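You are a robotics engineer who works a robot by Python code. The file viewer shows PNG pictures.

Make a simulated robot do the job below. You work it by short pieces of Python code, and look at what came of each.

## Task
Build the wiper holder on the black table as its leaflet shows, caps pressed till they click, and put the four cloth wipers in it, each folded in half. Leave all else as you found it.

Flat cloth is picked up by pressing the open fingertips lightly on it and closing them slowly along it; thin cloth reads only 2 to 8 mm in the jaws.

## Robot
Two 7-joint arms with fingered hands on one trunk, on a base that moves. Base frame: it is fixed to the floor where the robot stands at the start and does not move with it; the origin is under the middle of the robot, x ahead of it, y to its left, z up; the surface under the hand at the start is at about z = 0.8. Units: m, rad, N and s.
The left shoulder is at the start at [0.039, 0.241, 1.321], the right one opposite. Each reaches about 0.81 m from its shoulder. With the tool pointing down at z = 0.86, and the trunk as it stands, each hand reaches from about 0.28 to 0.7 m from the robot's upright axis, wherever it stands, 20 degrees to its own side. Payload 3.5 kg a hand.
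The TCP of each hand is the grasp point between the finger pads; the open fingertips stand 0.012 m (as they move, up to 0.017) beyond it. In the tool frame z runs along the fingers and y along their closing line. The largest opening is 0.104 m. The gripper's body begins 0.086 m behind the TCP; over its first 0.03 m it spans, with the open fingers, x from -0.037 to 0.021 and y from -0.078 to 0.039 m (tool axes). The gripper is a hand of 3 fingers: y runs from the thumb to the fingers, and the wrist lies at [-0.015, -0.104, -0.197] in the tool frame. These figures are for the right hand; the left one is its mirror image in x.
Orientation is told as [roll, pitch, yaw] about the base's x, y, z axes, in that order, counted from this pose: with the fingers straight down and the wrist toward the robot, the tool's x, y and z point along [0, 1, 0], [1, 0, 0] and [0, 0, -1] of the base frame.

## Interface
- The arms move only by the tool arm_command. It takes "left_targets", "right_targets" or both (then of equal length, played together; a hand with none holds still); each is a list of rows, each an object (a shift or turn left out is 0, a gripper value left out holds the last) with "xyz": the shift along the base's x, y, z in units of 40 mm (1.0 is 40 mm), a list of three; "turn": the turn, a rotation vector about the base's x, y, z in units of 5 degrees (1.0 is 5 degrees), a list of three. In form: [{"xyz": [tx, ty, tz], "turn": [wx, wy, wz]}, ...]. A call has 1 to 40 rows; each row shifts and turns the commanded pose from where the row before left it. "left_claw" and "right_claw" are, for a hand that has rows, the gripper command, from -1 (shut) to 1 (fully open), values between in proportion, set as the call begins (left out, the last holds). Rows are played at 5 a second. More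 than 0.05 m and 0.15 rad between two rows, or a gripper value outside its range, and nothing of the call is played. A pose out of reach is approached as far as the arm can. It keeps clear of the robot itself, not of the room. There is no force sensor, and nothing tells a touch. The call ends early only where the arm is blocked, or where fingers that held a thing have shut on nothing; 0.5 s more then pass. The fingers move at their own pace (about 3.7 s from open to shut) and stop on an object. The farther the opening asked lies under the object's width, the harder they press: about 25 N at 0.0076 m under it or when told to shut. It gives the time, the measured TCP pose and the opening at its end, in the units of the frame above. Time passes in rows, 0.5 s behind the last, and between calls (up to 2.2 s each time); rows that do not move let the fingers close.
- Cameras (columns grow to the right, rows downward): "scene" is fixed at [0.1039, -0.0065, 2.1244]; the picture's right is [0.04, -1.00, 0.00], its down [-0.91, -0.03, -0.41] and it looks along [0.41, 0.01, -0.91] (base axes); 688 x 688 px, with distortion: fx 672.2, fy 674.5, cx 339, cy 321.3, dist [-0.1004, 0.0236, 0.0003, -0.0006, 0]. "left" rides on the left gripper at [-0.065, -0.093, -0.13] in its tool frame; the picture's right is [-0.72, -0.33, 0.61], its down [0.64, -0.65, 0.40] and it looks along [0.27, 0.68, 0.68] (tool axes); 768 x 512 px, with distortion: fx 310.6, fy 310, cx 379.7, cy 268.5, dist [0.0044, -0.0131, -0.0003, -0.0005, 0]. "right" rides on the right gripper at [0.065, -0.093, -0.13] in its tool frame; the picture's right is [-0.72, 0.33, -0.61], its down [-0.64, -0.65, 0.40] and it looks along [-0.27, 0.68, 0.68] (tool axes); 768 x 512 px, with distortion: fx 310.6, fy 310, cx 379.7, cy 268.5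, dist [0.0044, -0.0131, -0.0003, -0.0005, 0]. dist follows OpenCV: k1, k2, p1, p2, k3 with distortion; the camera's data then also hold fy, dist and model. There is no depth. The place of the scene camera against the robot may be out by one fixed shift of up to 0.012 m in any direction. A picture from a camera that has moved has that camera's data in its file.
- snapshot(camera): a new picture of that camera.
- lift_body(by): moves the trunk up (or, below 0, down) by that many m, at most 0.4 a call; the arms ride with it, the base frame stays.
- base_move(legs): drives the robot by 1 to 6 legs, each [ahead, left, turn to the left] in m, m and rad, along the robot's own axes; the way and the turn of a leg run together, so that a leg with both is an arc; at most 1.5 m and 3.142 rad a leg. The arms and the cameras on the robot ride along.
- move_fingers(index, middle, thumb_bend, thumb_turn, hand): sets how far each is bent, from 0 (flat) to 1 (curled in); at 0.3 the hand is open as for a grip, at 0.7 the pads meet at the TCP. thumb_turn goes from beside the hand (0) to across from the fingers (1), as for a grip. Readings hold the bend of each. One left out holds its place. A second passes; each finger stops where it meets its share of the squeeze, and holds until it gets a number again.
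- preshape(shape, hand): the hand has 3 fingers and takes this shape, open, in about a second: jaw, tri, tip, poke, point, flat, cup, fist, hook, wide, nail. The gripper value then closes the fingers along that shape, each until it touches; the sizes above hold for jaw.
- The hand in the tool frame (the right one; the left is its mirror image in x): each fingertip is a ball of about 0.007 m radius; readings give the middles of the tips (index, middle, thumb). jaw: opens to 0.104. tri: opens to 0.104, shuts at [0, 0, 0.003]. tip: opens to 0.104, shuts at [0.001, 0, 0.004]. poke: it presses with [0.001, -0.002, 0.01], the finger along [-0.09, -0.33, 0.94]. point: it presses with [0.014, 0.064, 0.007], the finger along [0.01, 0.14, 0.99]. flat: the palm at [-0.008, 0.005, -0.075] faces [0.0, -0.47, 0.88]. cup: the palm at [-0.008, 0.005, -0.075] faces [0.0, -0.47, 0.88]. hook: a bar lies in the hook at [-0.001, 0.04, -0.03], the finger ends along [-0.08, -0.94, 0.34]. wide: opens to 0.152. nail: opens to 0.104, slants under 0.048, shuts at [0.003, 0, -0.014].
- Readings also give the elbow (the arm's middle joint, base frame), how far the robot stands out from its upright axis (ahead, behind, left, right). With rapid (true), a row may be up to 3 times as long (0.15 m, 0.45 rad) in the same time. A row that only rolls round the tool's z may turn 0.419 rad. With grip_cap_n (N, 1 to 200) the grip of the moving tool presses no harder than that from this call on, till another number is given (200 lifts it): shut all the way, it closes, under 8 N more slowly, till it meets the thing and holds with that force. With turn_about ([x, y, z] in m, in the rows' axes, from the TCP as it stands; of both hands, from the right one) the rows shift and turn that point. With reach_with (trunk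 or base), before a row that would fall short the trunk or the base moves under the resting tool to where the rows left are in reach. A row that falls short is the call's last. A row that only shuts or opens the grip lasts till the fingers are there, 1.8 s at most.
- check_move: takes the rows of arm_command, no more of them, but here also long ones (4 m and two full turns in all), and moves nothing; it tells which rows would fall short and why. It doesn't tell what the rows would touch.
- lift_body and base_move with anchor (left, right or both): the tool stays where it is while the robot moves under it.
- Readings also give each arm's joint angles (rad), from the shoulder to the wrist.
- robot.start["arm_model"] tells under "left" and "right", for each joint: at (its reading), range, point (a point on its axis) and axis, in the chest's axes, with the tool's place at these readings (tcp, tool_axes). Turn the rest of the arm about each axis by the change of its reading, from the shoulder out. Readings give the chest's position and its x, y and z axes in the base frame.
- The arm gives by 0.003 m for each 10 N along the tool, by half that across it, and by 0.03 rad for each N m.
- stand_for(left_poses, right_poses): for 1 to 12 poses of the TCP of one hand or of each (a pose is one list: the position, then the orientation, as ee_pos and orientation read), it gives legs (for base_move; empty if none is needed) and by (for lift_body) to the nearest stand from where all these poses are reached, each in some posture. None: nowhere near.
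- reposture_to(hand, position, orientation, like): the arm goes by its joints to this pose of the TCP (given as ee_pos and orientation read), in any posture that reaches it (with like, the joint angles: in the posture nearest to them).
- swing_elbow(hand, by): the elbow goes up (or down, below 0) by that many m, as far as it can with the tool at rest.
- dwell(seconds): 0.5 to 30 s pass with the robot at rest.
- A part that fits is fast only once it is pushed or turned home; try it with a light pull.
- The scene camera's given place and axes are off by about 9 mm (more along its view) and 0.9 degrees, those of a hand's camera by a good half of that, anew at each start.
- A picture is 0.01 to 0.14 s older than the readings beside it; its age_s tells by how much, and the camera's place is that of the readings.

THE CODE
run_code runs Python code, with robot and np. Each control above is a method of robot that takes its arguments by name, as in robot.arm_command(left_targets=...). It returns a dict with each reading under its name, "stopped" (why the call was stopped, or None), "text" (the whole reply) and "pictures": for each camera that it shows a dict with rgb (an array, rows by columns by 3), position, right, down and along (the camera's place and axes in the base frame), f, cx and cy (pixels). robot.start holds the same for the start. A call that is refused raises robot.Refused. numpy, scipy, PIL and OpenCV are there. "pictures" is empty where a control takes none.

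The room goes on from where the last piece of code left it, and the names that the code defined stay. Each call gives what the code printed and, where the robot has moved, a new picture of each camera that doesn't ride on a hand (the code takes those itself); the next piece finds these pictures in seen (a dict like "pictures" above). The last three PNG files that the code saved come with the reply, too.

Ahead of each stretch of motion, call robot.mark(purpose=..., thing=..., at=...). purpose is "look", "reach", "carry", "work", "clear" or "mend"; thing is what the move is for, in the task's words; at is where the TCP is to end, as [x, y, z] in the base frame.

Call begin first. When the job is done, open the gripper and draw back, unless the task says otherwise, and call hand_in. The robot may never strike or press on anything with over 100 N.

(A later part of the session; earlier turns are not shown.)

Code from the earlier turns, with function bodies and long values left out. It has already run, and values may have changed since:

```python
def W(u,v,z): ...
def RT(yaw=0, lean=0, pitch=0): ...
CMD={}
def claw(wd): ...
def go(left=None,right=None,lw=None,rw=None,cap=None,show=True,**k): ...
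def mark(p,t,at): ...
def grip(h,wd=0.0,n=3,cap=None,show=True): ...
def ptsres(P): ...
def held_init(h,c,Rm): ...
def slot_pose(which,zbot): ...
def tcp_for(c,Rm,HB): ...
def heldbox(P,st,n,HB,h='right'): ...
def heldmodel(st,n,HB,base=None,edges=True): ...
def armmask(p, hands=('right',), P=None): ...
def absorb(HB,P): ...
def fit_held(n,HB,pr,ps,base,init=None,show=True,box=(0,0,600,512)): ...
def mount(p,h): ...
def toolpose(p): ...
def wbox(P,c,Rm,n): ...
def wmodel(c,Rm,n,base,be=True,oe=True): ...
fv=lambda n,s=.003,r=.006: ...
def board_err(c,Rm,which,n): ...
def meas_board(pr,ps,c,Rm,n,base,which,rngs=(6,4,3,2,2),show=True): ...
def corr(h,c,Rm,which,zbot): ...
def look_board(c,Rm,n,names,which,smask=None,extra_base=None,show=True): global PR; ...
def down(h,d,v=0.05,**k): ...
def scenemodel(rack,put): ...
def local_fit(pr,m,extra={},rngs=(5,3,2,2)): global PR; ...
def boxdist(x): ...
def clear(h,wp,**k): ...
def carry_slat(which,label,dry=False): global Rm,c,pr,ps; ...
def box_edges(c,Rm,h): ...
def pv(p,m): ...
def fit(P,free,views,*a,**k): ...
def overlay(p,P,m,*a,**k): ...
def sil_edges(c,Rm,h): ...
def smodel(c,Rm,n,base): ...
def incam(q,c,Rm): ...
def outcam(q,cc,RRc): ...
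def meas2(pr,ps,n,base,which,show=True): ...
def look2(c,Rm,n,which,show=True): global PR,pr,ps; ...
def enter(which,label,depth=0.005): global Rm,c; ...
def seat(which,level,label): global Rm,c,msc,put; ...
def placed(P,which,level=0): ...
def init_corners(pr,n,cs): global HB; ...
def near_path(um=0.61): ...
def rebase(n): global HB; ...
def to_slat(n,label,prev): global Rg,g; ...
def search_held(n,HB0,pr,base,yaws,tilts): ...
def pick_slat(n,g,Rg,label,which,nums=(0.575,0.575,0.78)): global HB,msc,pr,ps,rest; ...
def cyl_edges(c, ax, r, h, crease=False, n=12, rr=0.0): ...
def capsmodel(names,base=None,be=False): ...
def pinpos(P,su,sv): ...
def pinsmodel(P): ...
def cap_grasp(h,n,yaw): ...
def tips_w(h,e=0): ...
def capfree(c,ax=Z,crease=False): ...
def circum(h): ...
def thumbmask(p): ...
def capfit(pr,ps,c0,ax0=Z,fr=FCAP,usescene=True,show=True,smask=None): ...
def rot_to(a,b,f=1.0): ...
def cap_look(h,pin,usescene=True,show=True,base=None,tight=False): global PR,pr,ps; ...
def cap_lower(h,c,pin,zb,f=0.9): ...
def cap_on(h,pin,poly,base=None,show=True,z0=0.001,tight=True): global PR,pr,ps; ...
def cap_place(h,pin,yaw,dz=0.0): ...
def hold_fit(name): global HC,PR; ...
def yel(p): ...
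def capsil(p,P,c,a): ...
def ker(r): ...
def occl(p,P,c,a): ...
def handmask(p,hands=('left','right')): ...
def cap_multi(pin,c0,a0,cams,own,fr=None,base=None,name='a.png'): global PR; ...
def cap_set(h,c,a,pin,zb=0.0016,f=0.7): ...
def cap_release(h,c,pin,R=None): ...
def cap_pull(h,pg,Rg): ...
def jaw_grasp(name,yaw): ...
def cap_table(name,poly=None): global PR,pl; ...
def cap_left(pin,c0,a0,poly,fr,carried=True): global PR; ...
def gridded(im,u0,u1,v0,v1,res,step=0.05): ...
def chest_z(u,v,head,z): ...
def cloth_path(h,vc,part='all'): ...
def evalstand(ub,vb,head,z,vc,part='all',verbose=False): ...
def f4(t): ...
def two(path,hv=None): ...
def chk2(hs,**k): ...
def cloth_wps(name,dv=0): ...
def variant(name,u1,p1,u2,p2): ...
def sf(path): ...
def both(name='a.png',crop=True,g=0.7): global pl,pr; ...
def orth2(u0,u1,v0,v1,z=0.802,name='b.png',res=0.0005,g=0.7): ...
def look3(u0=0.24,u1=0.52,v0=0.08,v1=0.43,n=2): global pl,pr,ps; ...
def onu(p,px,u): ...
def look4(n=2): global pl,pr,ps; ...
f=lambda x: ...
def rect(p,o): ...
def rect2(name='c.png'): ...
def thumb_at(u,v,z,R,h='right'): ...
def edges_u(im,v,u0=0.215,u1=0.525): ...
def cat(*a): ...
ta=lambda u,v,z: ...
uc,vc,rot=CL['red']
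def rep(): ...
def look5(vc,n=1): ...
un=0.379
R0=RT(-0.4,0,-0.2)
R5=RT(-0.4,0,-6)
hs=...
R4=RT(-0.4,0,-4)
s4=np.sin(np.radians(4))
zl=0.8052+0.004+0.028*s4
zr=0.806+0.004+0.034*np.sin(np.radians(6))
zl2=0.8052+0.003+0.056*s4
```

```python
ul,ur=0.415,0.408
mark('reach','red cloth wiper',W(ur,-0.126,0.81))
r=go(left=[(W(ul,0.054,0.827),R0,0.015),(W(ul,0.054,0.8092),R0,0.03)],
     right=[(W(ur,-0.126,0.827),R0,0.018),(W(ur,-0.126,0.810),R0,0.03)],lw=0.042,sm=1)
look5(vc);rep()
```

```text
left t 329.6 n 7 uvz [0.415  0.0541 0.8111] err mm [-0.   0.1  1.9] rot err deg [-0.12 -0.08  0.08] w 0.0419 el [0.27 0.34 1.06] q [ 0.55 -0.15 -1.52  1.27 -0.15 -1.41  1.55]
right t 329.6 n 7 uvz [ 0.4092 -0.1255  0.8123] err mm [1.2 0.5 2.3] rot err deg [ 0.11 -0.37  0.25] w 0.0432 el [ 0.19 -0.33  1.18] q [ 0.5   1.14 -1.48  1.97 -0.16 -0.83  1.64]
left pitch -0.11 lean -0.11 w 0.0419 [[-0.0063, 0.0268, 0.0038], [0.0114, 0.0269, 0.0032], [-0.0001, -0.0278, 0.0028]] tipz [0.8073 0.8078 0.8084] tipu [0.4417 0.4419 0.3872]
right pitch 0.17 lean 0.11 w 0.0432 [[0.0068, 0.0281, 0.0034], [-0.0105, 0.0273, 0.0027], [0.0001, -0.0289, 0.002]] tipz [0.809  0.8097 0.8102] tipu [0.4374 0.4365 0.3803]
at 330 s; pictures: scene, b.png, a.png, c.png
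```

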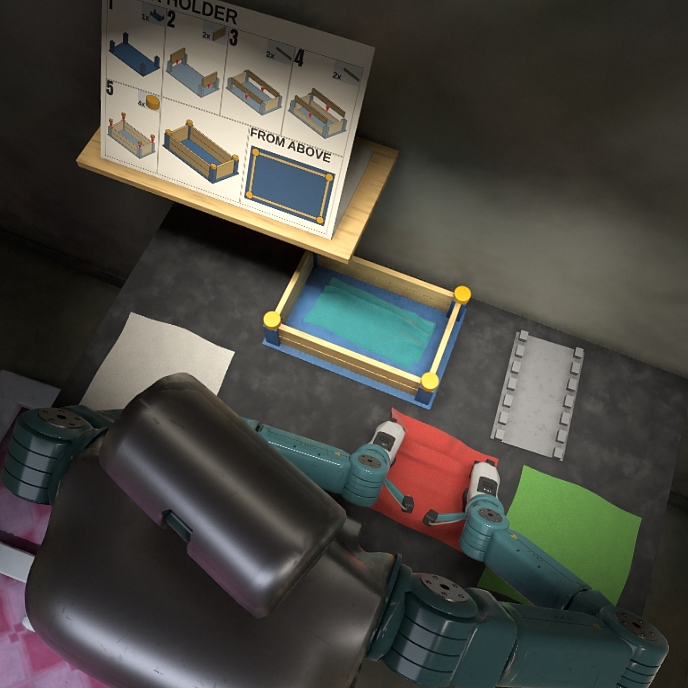

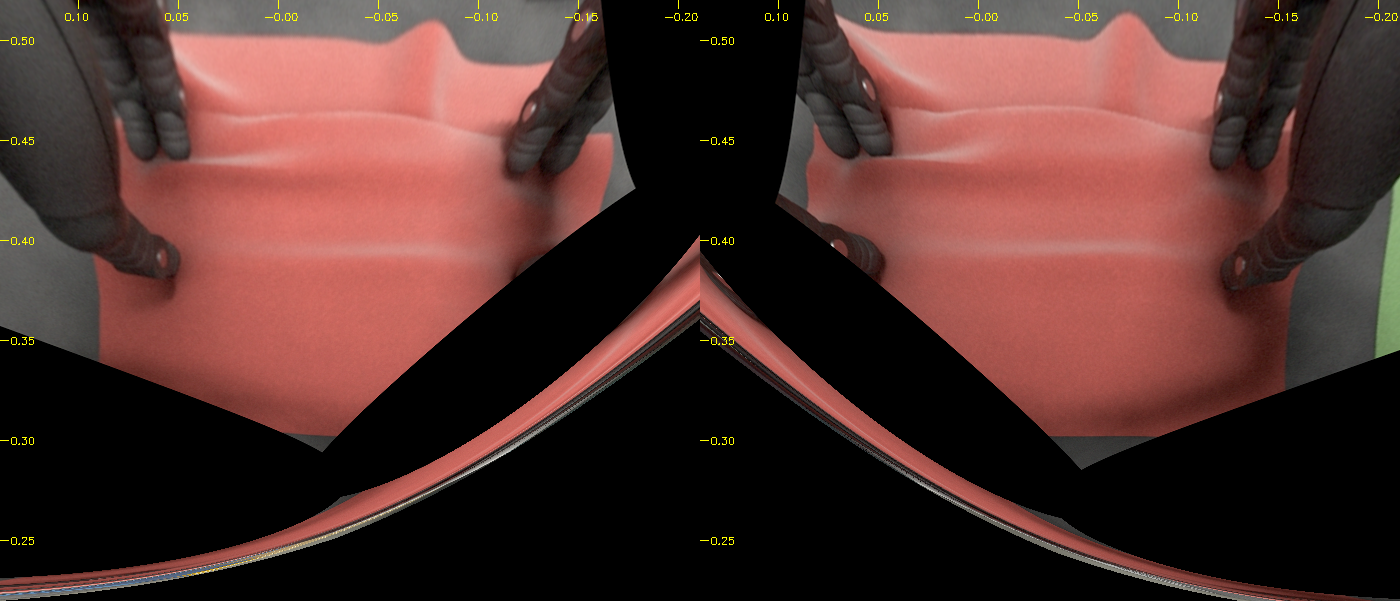

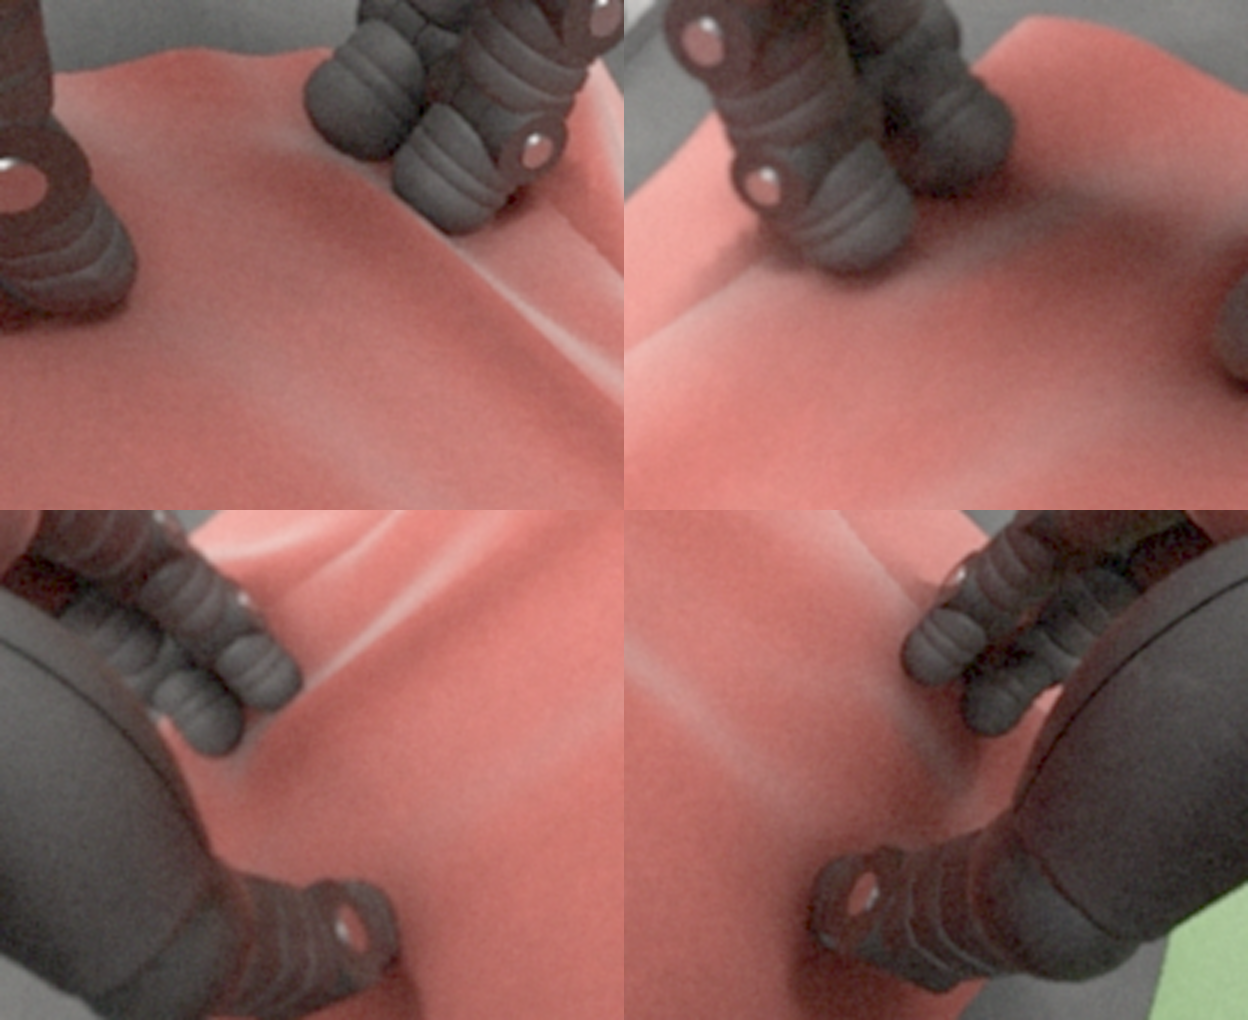

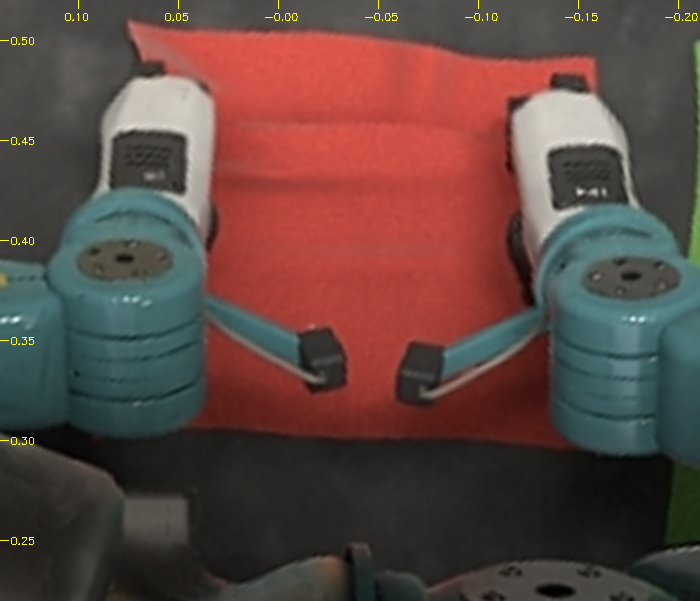

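```python
r=grip(('left','right'),0.016,n=1,cap=7)
look5(vc);rep()
```

```text
left t 331.0 w 0.0215 tips [[-0.0053, 0.013, 0.0035], [0.011, 0.0174, 0.0034], [-0.0012, -0.0107, 0.0009]] uvz [0.4157 0.0537 0.8106] None
right t 331.0 w 0.0195 tips [[0.007, 0.0121, 0.0017], [-0.0113, 0.0152, 0.004], [0.0004, -0.0111, 0.0005]] uvz [ 0.4085 -0.1254  0.811 ] None
left pitch -0.11 lean -0.11 w 0.0215 [[-0.0053, 0.013, 0.0035], [0.011, 0.0174, 0.0034], [-0.0012, -0.0107, 0.0009]] tipz [0.8071 0.8071 0.8097] tipu [0.4287 0.4332 0.405 ]
right pitch -0.11 lean 0.11 w 0.0195 [[0.007, 0.0121, 0.0017], [-0.0113, 0.0152, 0.004], [0.0004, -0.0111, 0.0005]] tipz [0.8093 0.8069 0.8105] tipu [0.4206 0.4236 0.3974]
at 331 s; pictures: scene, b.png, a.png, c.png
```

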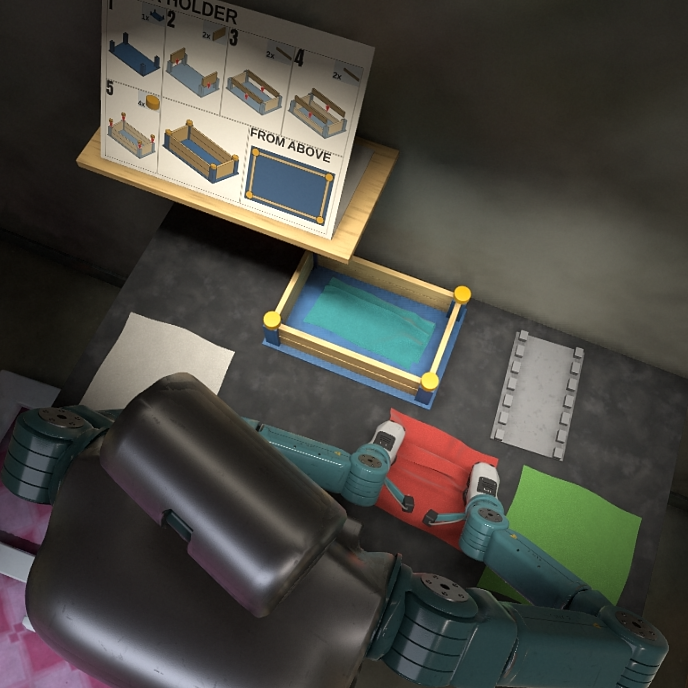

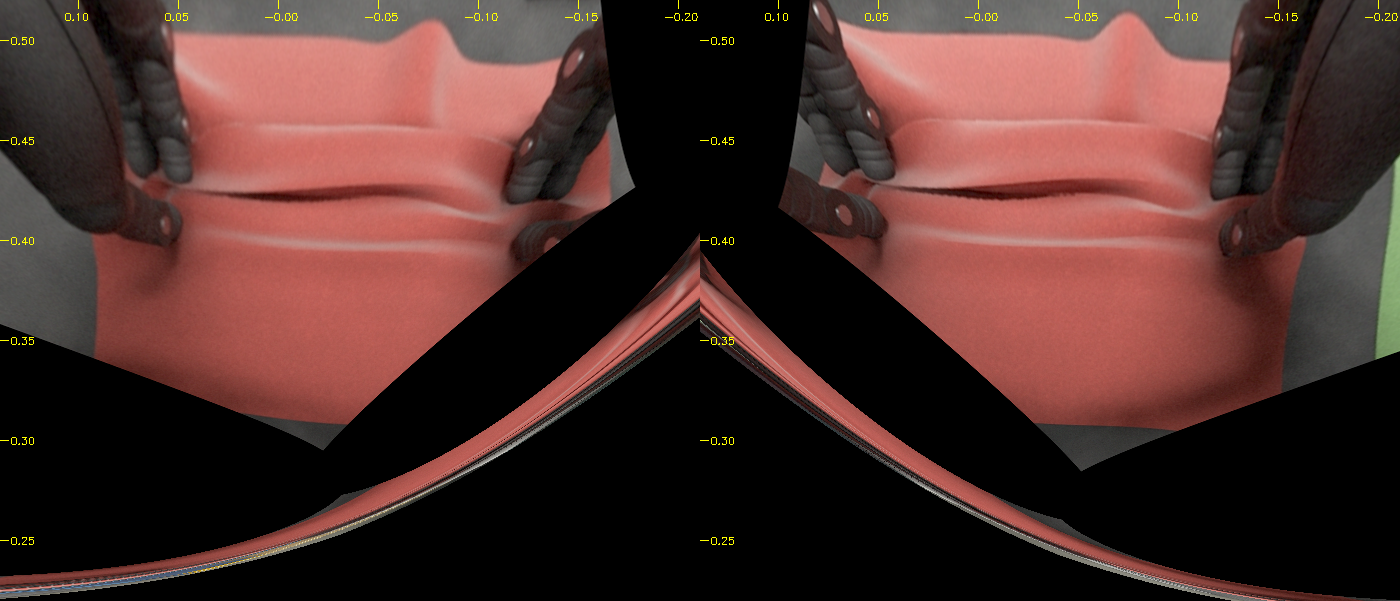

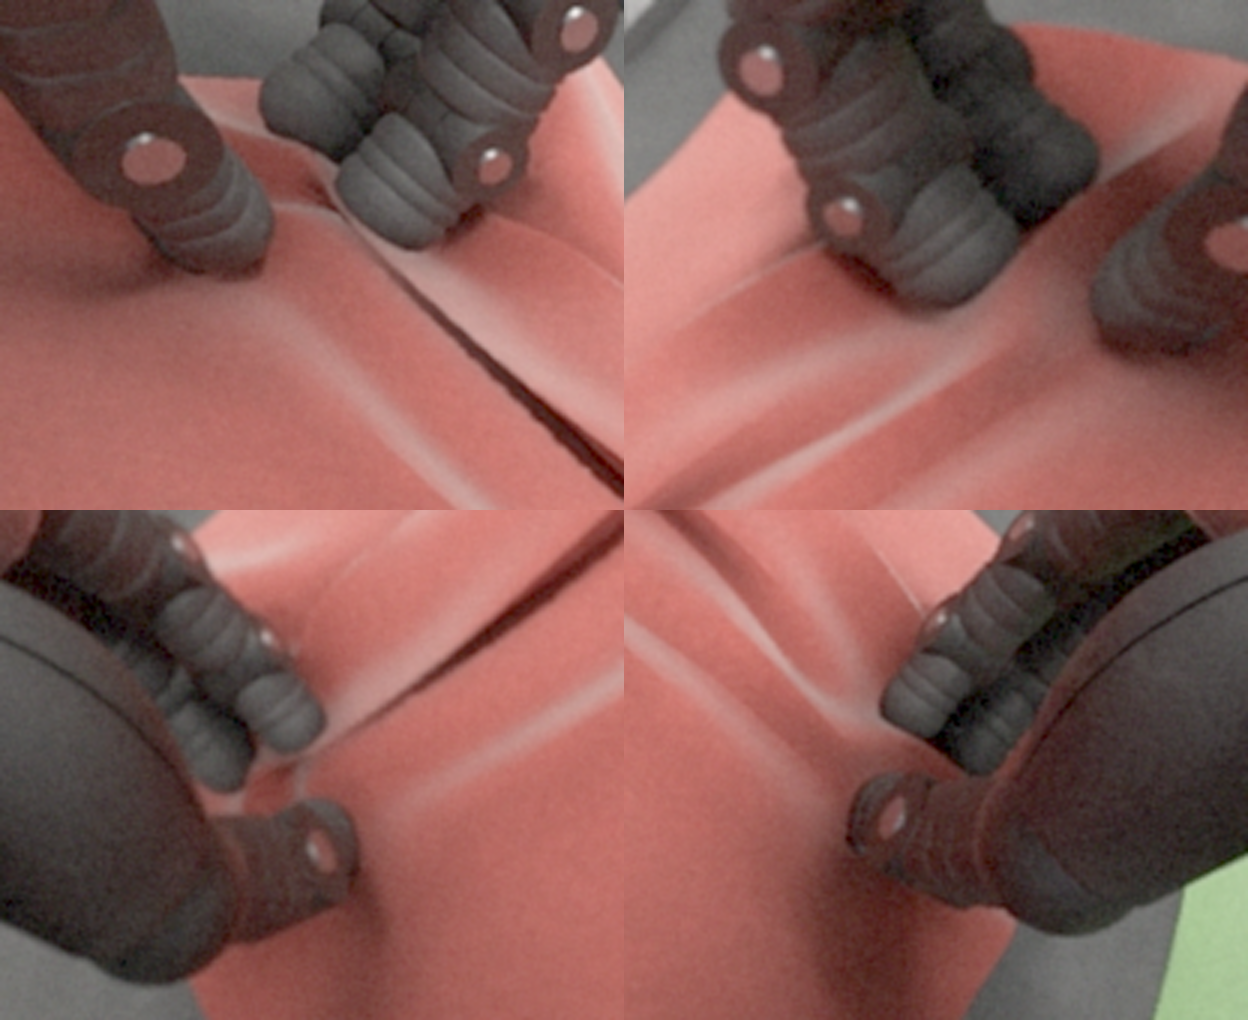

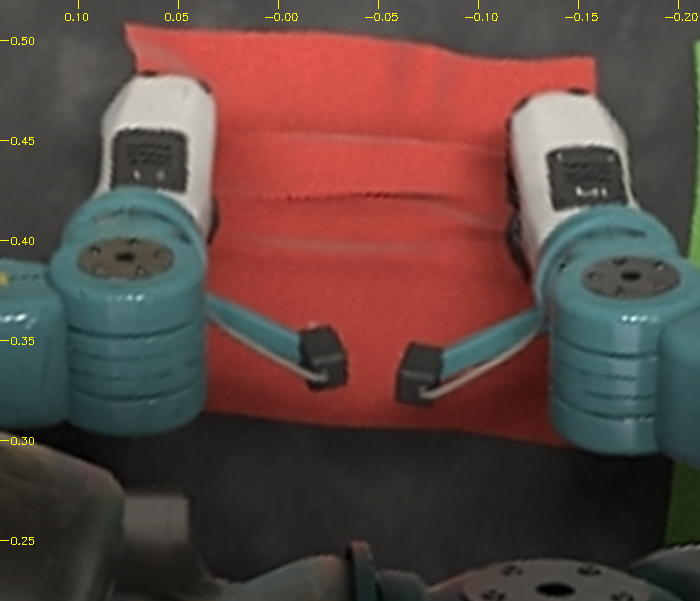

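```python
r=grip(('left','right'),0.0,n=1,cap=7)
look5(vc);rep()
```

```text
left t 333.0 w 0.0116 tips [[-0.0065, 0.009, 0.0024], [0.0108, 0.011, 0.0021], [-0.0009, -0.0071, 0.0011]] uvz [0.4161 0.0541 0.8107] None
right t 333.0 w 0.0116 tips [[0.0062, 0.0091, 0.0026], [-0.011, 0.0103, 0.0037], [0.0005, -0.0064, 0.0008]] uvz [ 0.4091 -0.1256  0.8113] None
left pitch -0.11 lean -0.11 w 0.0116 [[-0.0065, 0.009, 0.0024], [0.0108, 0.011, 0.0021], [-0.0009, -0.0071, 0.0011]] tipz [0.8083 0.8086 0.8096] tipu [0.4251 0.4272 0.409 ]
right pitch 0.00 lean 0.11 w 0.0116 [[0.0062, 0.0091, 0.0026], [-0.011, 0.0103, 0.0037], [0.0005, -0.0064, 0.0008]] tipz [0.8087 0.8076 0.8105] tipu [0.4182 0.4193 0.4027]
at 333 s; pictures: scene, b.png, a.png, c.png
```

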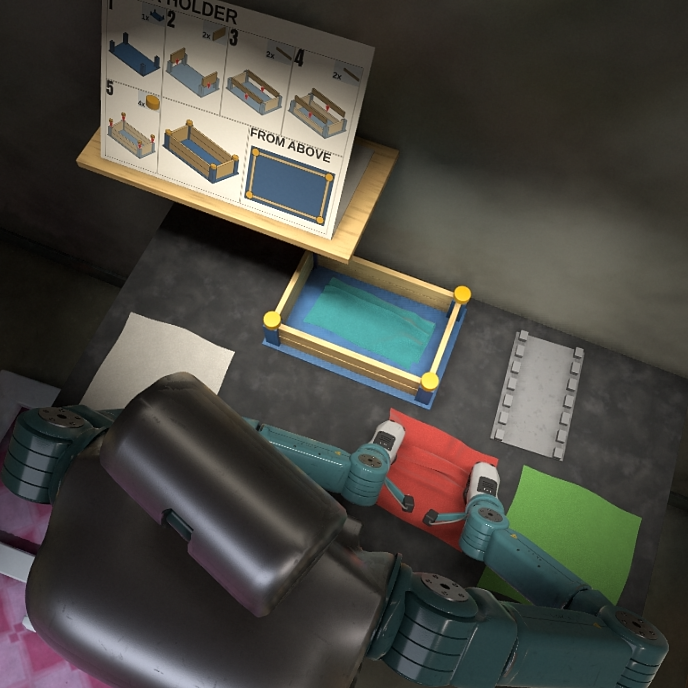

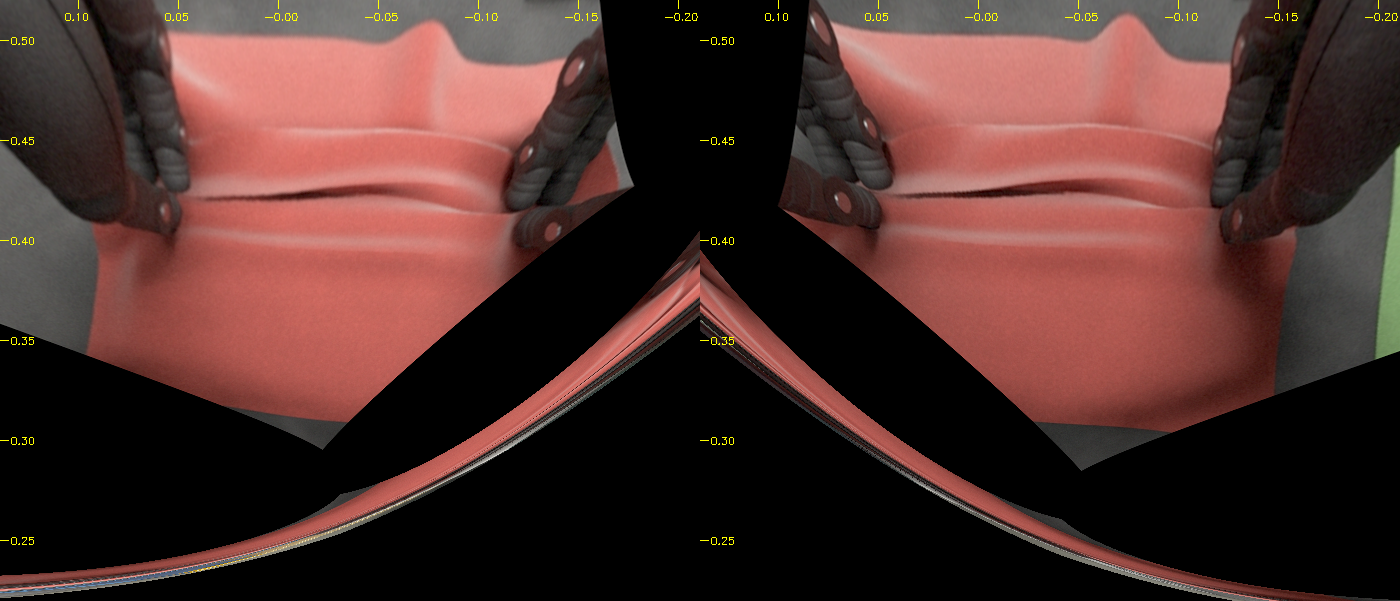

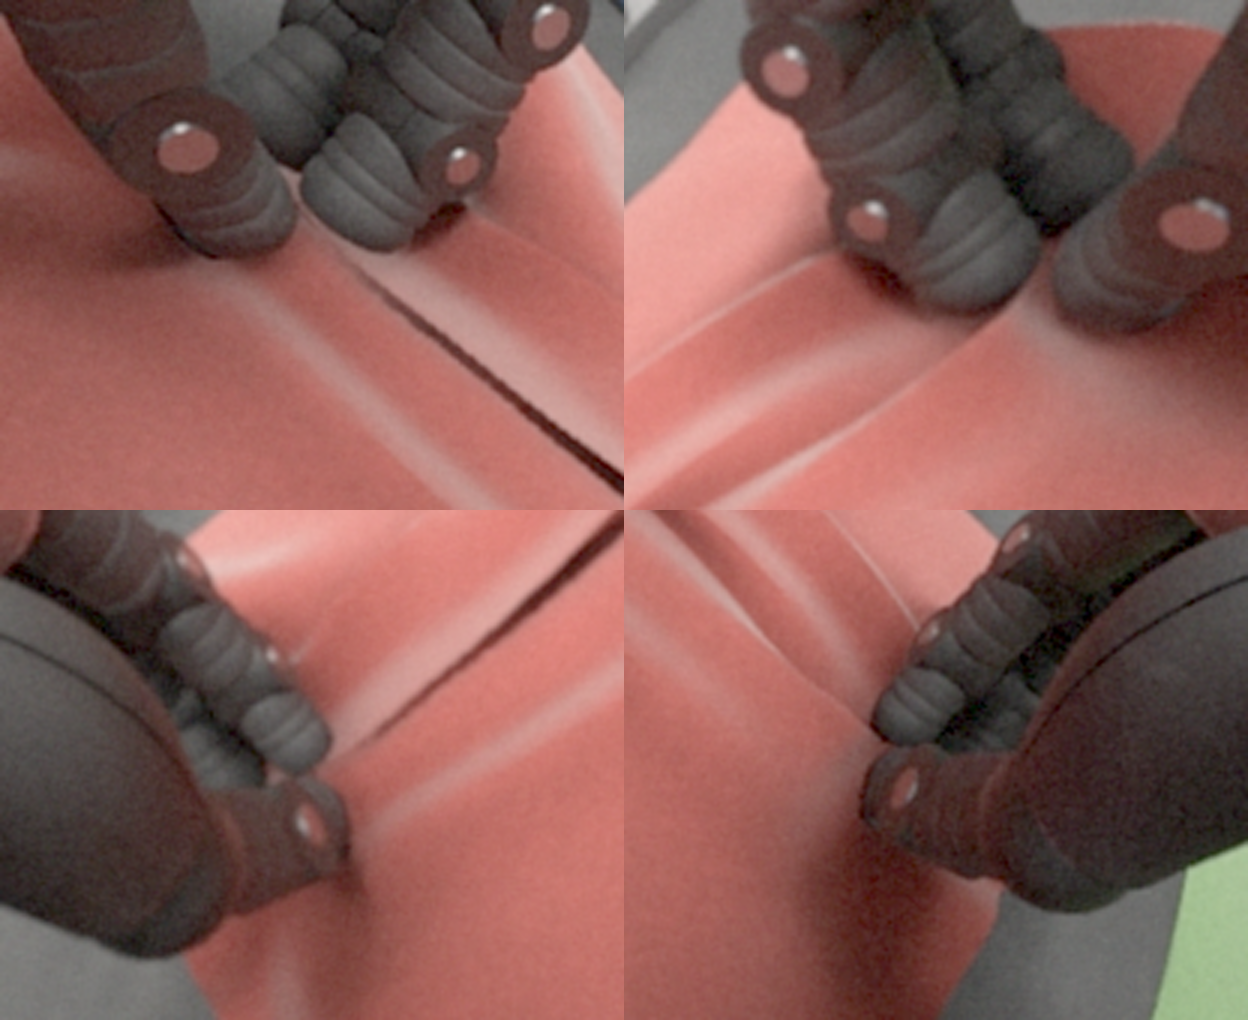

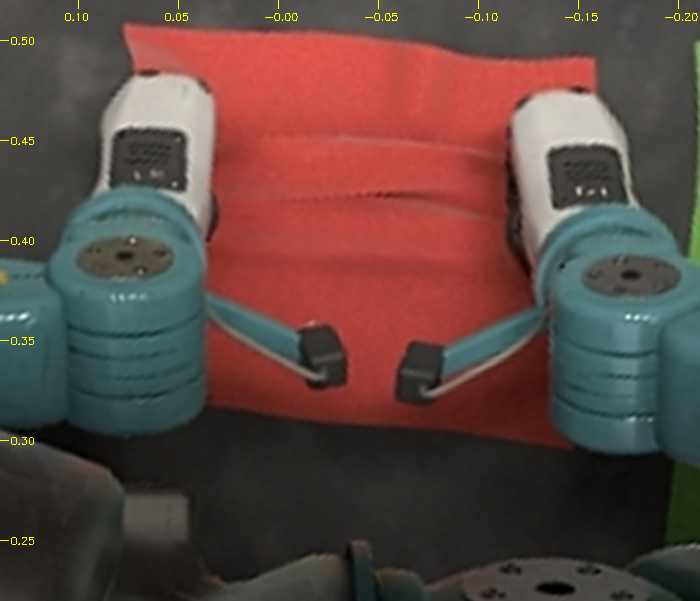

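```python
mark('carry','red cloth wiper',W(ur,-0.126,0.84))
r=go(left=[(W(ul,0.054,0.84),R0,0.04)],right=[(W(ur,-0.126,0.84),R0,0.04)],lw=0,rw=0,cap=22,pre=3,sm=1)
look5(vc);rep()
```

```text
left t 335.1 n 7 uvz [0.415  0.0547 0.8397] err mm [-0.   0.7 -0.3] rot err deg [0.   0.09 0.08] w 0.0 el [0.28 0.35 1.07] q [ 0.56 -0.13 -1.5   1.38 -0.14 -1.51  1.51]
right t 335.1 n 7 uvz [ 0.408  -0.1258  0.8401] err mm [-0.   0.2  0.1] rot err deg [-0.   -0.03  0.25] w 0.0033 el [ 0.19 -0.34  1.2 ] q [ 0.53  1.2  -1.47  2.08 -0.09 -0.88  1.59]
STOPPED stopped in row 7 (left hand): the held thing left the tool; the commanded pose is now the measured one time: 335.1
left_ee_pos: [0.4095, -0.0866, 0.8397]
left_orientation: [0.0, 0.005, -0.345]
left_gripper_width: 0.0
left_shape: jaw
left_bend: [0.7, 0.71, 0.7, 1.0]
left_fingertips: [[-0.0059, 0.0048, 0.0037], [0.0107, 0.0042, 0.0027], [0.0013, -0.0024, 0.0033]]
left_joint angles: [0.565, -0.133, -1.497, 1.384, -0.138, -1.508, 1.506]
left_elbow: [0.375, 0.235, 1.066]
right_ee_pos: [0.3428, -0.2545, 0.8401]
right_orientation: [0.0, 0.003, -0.342]
right_gripper_width: 0.0033
right_shape: jaw
right_bend: [0.71, 0.7, 0.7, 1.0]
right_fingertips: [[0.0058, 0.0047, 0.0023], [-0.0108, 0.0065, 0.0031], [-0.0035, -0.0022, 0.0006]]
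right_joint angles: [0.527, 1.197, -1.468, 2.077, -0.094, -0.876, 1.59]
right_elbow: [0.066, -0.379, 1.202]
left joints allow a turn about the tool's z of: [1.571, 0.0]
right joints allow a turn about the tool's z of: [2.094, -1.047]
trunk travel left (down, up): [-0.417, 0.337]
robot x, y, heading: [0.1376, 0.1368, -0.348]
stands out: [0.38, 0.24, 0.3, 0.58]
chest position: [0.1594, 0.1299, 1.3231]
chest axes: [[0.9392, -0.3392, -0.053], [0.3397, 0.9405, 0.0], [0.0499, -0.018, 0.9986]]
stopped in row 7 (left hand): the held thing left the tool; the commanded pose is now the measured one
left pitch -0.29 lean 0.00 w 0.0 [[-0.0059, 0.0048, 0.0037], [0.0107, 0.0042, 0.0027], [0.0013, -0.0024, 0.0033]] tipz [0.836  0.837  0.8364] tipu [0.4197 0.4192 0.4126]
right pitch -0.17 lean -0.00 w 0.0033 [[0.0058, 0.0047, 0.0023], [-0.0108, 0.0065, 0.0031], [-0.0035, -0.0022, 0.0006]] tipz [0.8378 0.837  0.8395] tipu [0.4127 0.4144 0.4058]
at 335 s; pictures: scene, b.png, a.png, c.png
```

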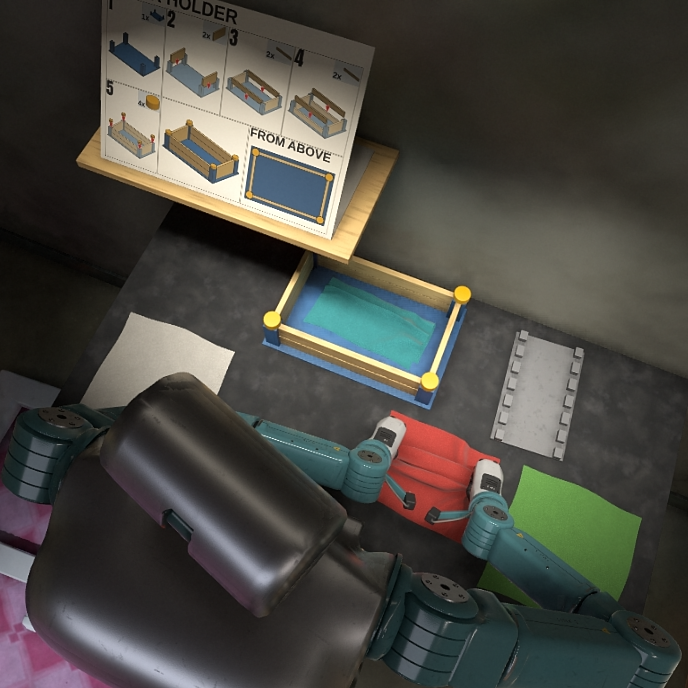

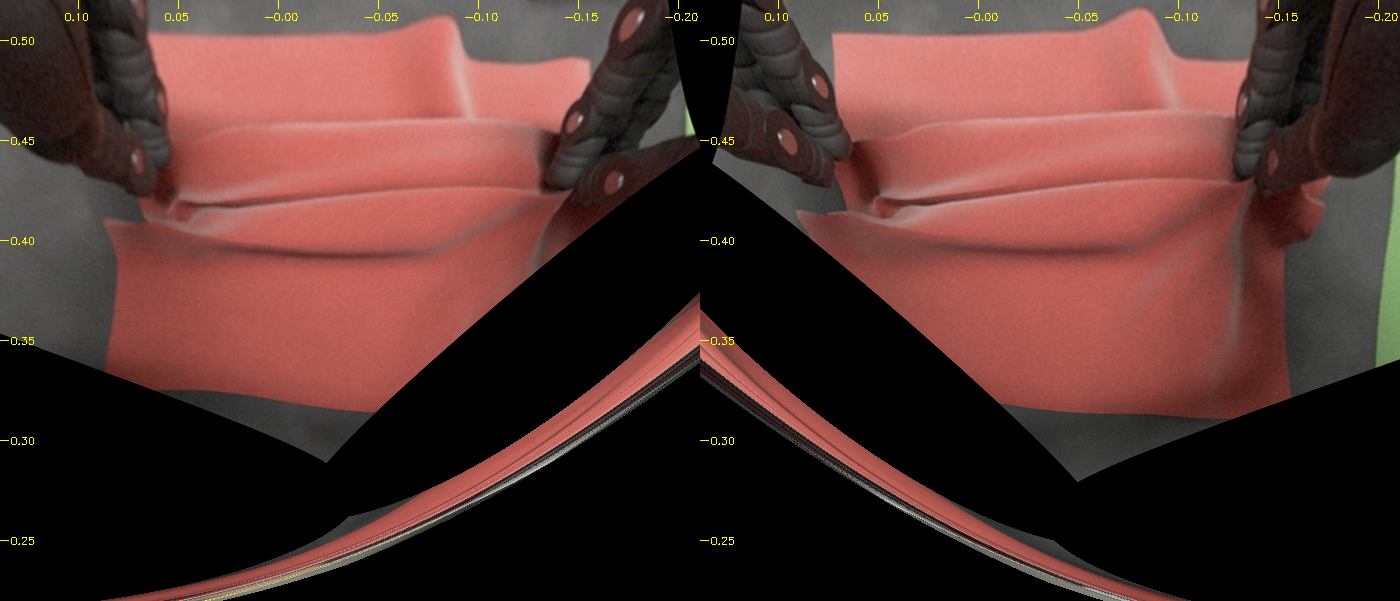

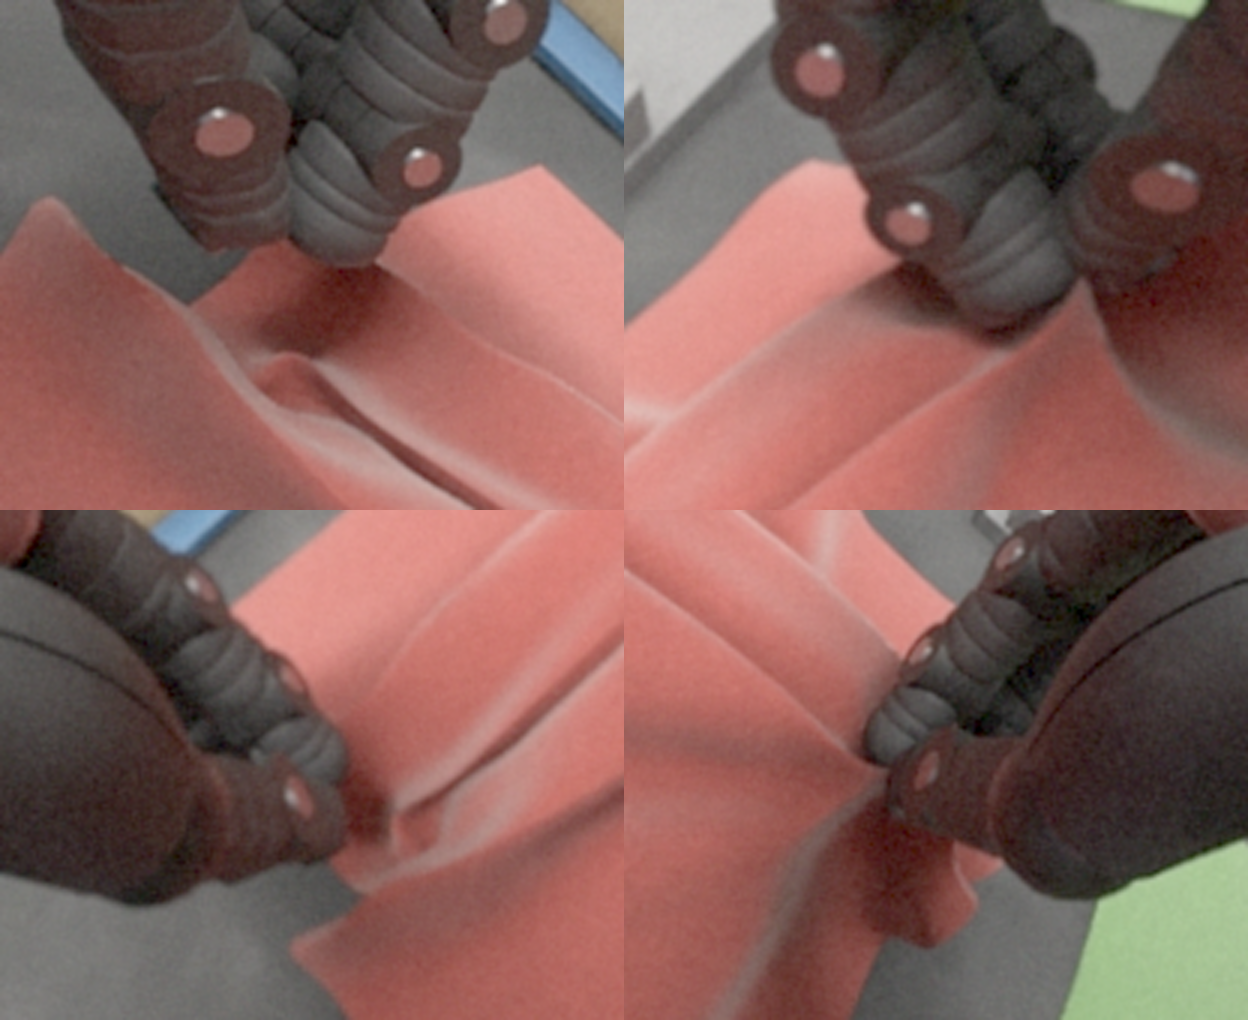

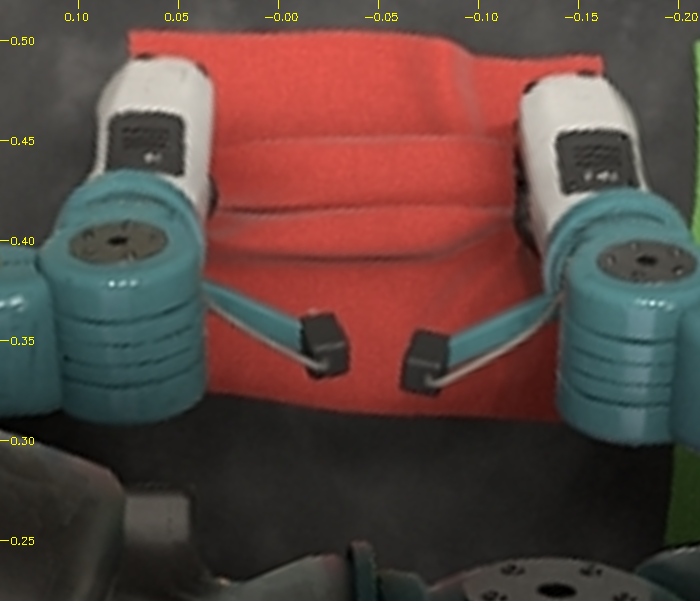

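```python
CMD.clear()
Rl=RT(-0.4,0,3.5)
mark('mend','red cloth wiper',W(0.421,0.04,0.809))
r=go(left=[(W(0.421,0.042,0.832),Rl,0.025),(W(0.421,0.040,0.8088),Rl,0.035)],lw=0.037,cap=12,sm=1)
look5(vc);rep()
```

```text
left t 337.6 n 7 uvz [0.4204 0.0391 0.8128] err mm [-0.6 -0.9  4. ] rot err deg [ 0.    0.41 -0.03] w 0.036 el [0.29 0.32 1.08] q [ 0.65 -0.21 -1.68  1.19 -0.08 -1.41  1.7 ]
left pitch 3.09 lean 0.00 w 0.036 [[-0.0065, 0.0254, 0.004], [0.011, 0.0251, 0.0045], [0.0013, -0.0262, 0.0034]] tipz [0.8102 0.8097 0.808 ] tipu [0.4459 0.4458 0.3944]
right pitch -0.17 lean 0.11 w 0.0 [[0.0082, 0.002, 0.0022], [-0.0111, 0.006, 0.0039], [-0.0023, -0.0017, -0.0005]] tipz [0.8379 0.8362 0.8406] tipu [0.4097 0.4137 0.406 ]
at 338 s; pictures: scene, b.png, a.png, c.png
```

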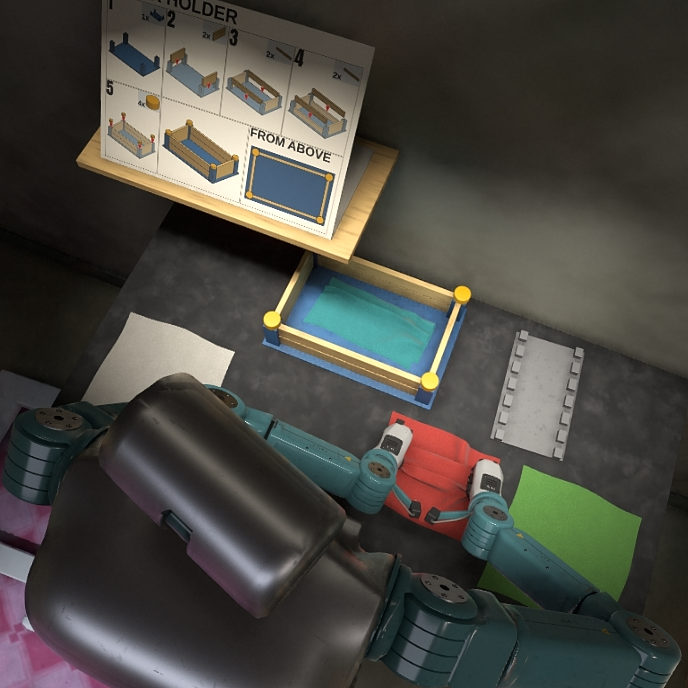

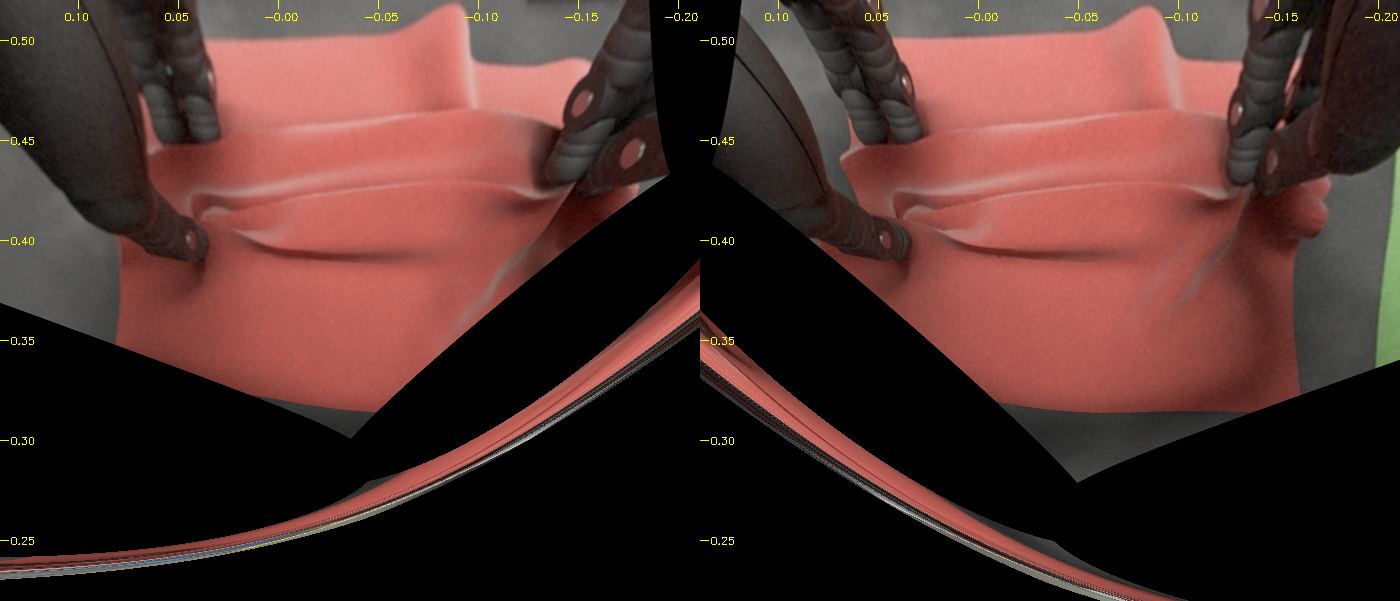

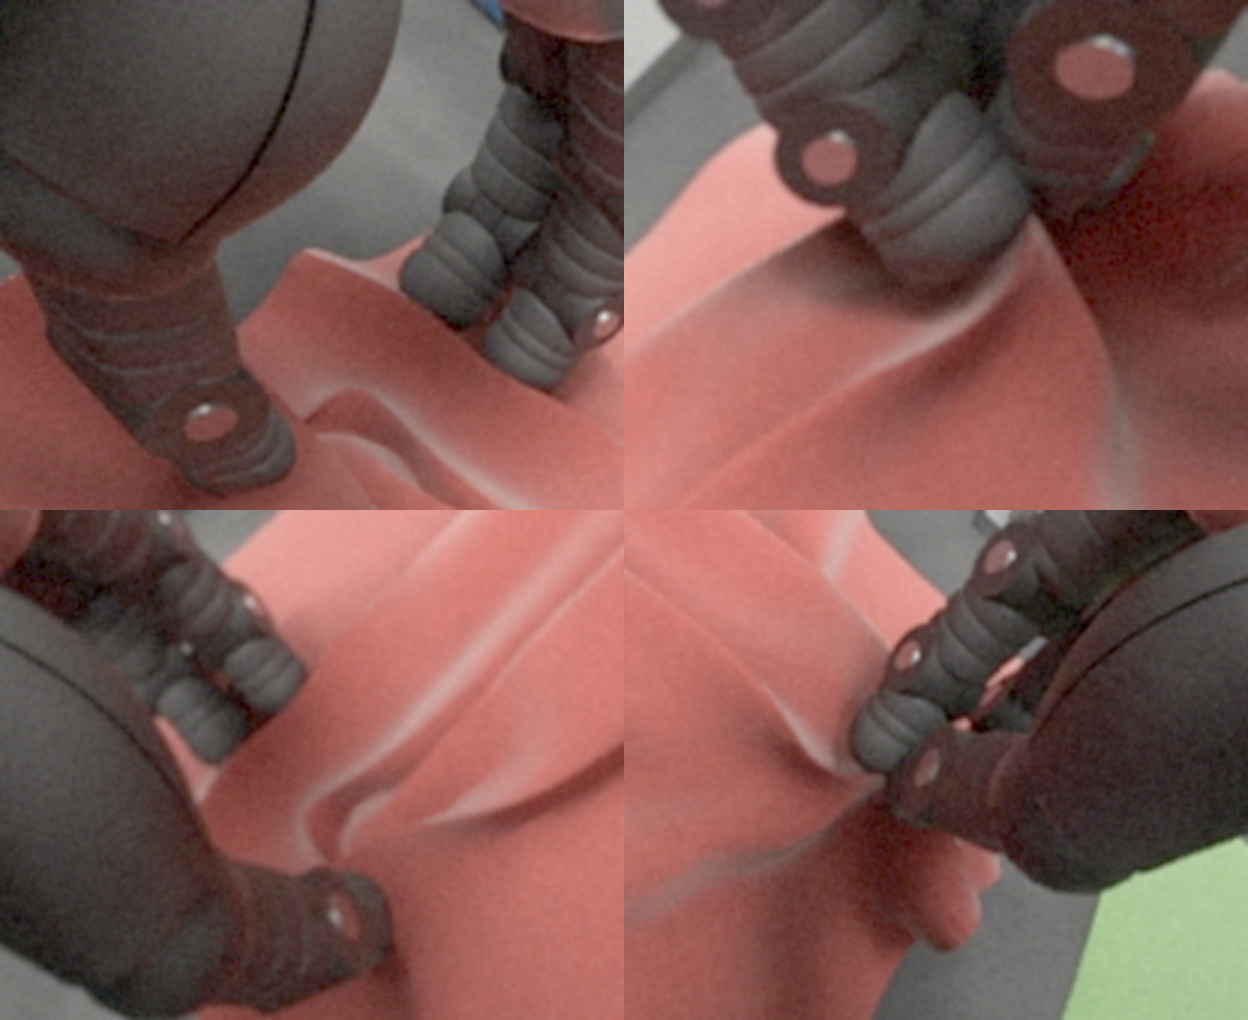

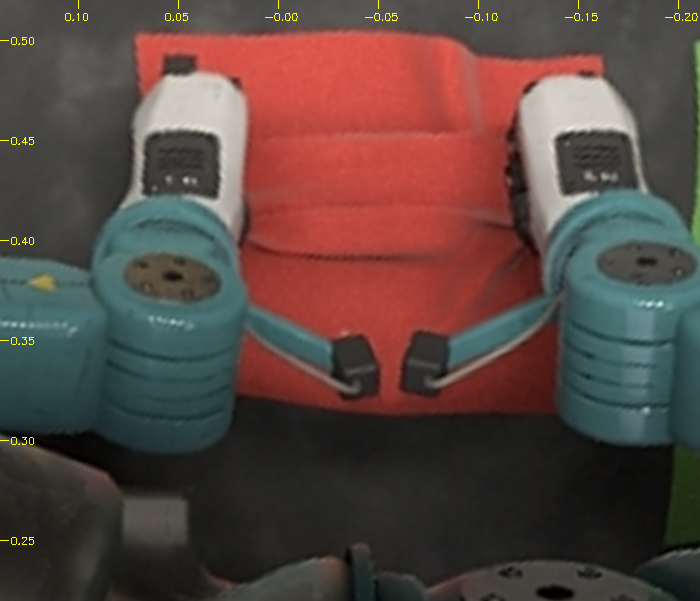

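```python
r=go(left=[(W(0.421,0.040,0.824),Rl,0.05)],sm=1,show=False)
r=go(left=[(W(0.413,0.040,0.823),Rl,0.02),(W(0.413,0.040,0.8088),Rl,0.035)],lw=0.028,sm=1)
look5(vc);rep()
```

```text
left t 339.9 n 5 uvz [0.4137 0.0394 0.8124] err mm [ 0.7 -0.6  3.6] rot err deg [-0.   -0.28 -0.03] w 0.0264 el [0.29 0.32 1.08] q [ 0.66 -0.21 -1.72  1.21 -0.07 -1.43  1.73]
left pitch 3.78 lean 0.00 w 0.0264 [[-0.0064, 0.0209, 0.0039], [0.0112, 0.0199, 0.0027], [0.0001, -0.0182, 0.0035]] tipz [0.8099 0.811  0.8077] tipu [0.4348 0.4338 0.3958]
right pitch -0.17 lean 0.11 w 0.0 [[0.0091, 0.0023, 0.0037], [-0.0114, 0.0074, 0.0039], [-0.002, -0.0017, 0.0011]] tipz [0.8364 0.8362 0.839 ] tipu [0.4103 0.4153 0.4062]
at 340 s; pictures: scene, b.png, a.png, c.png
```

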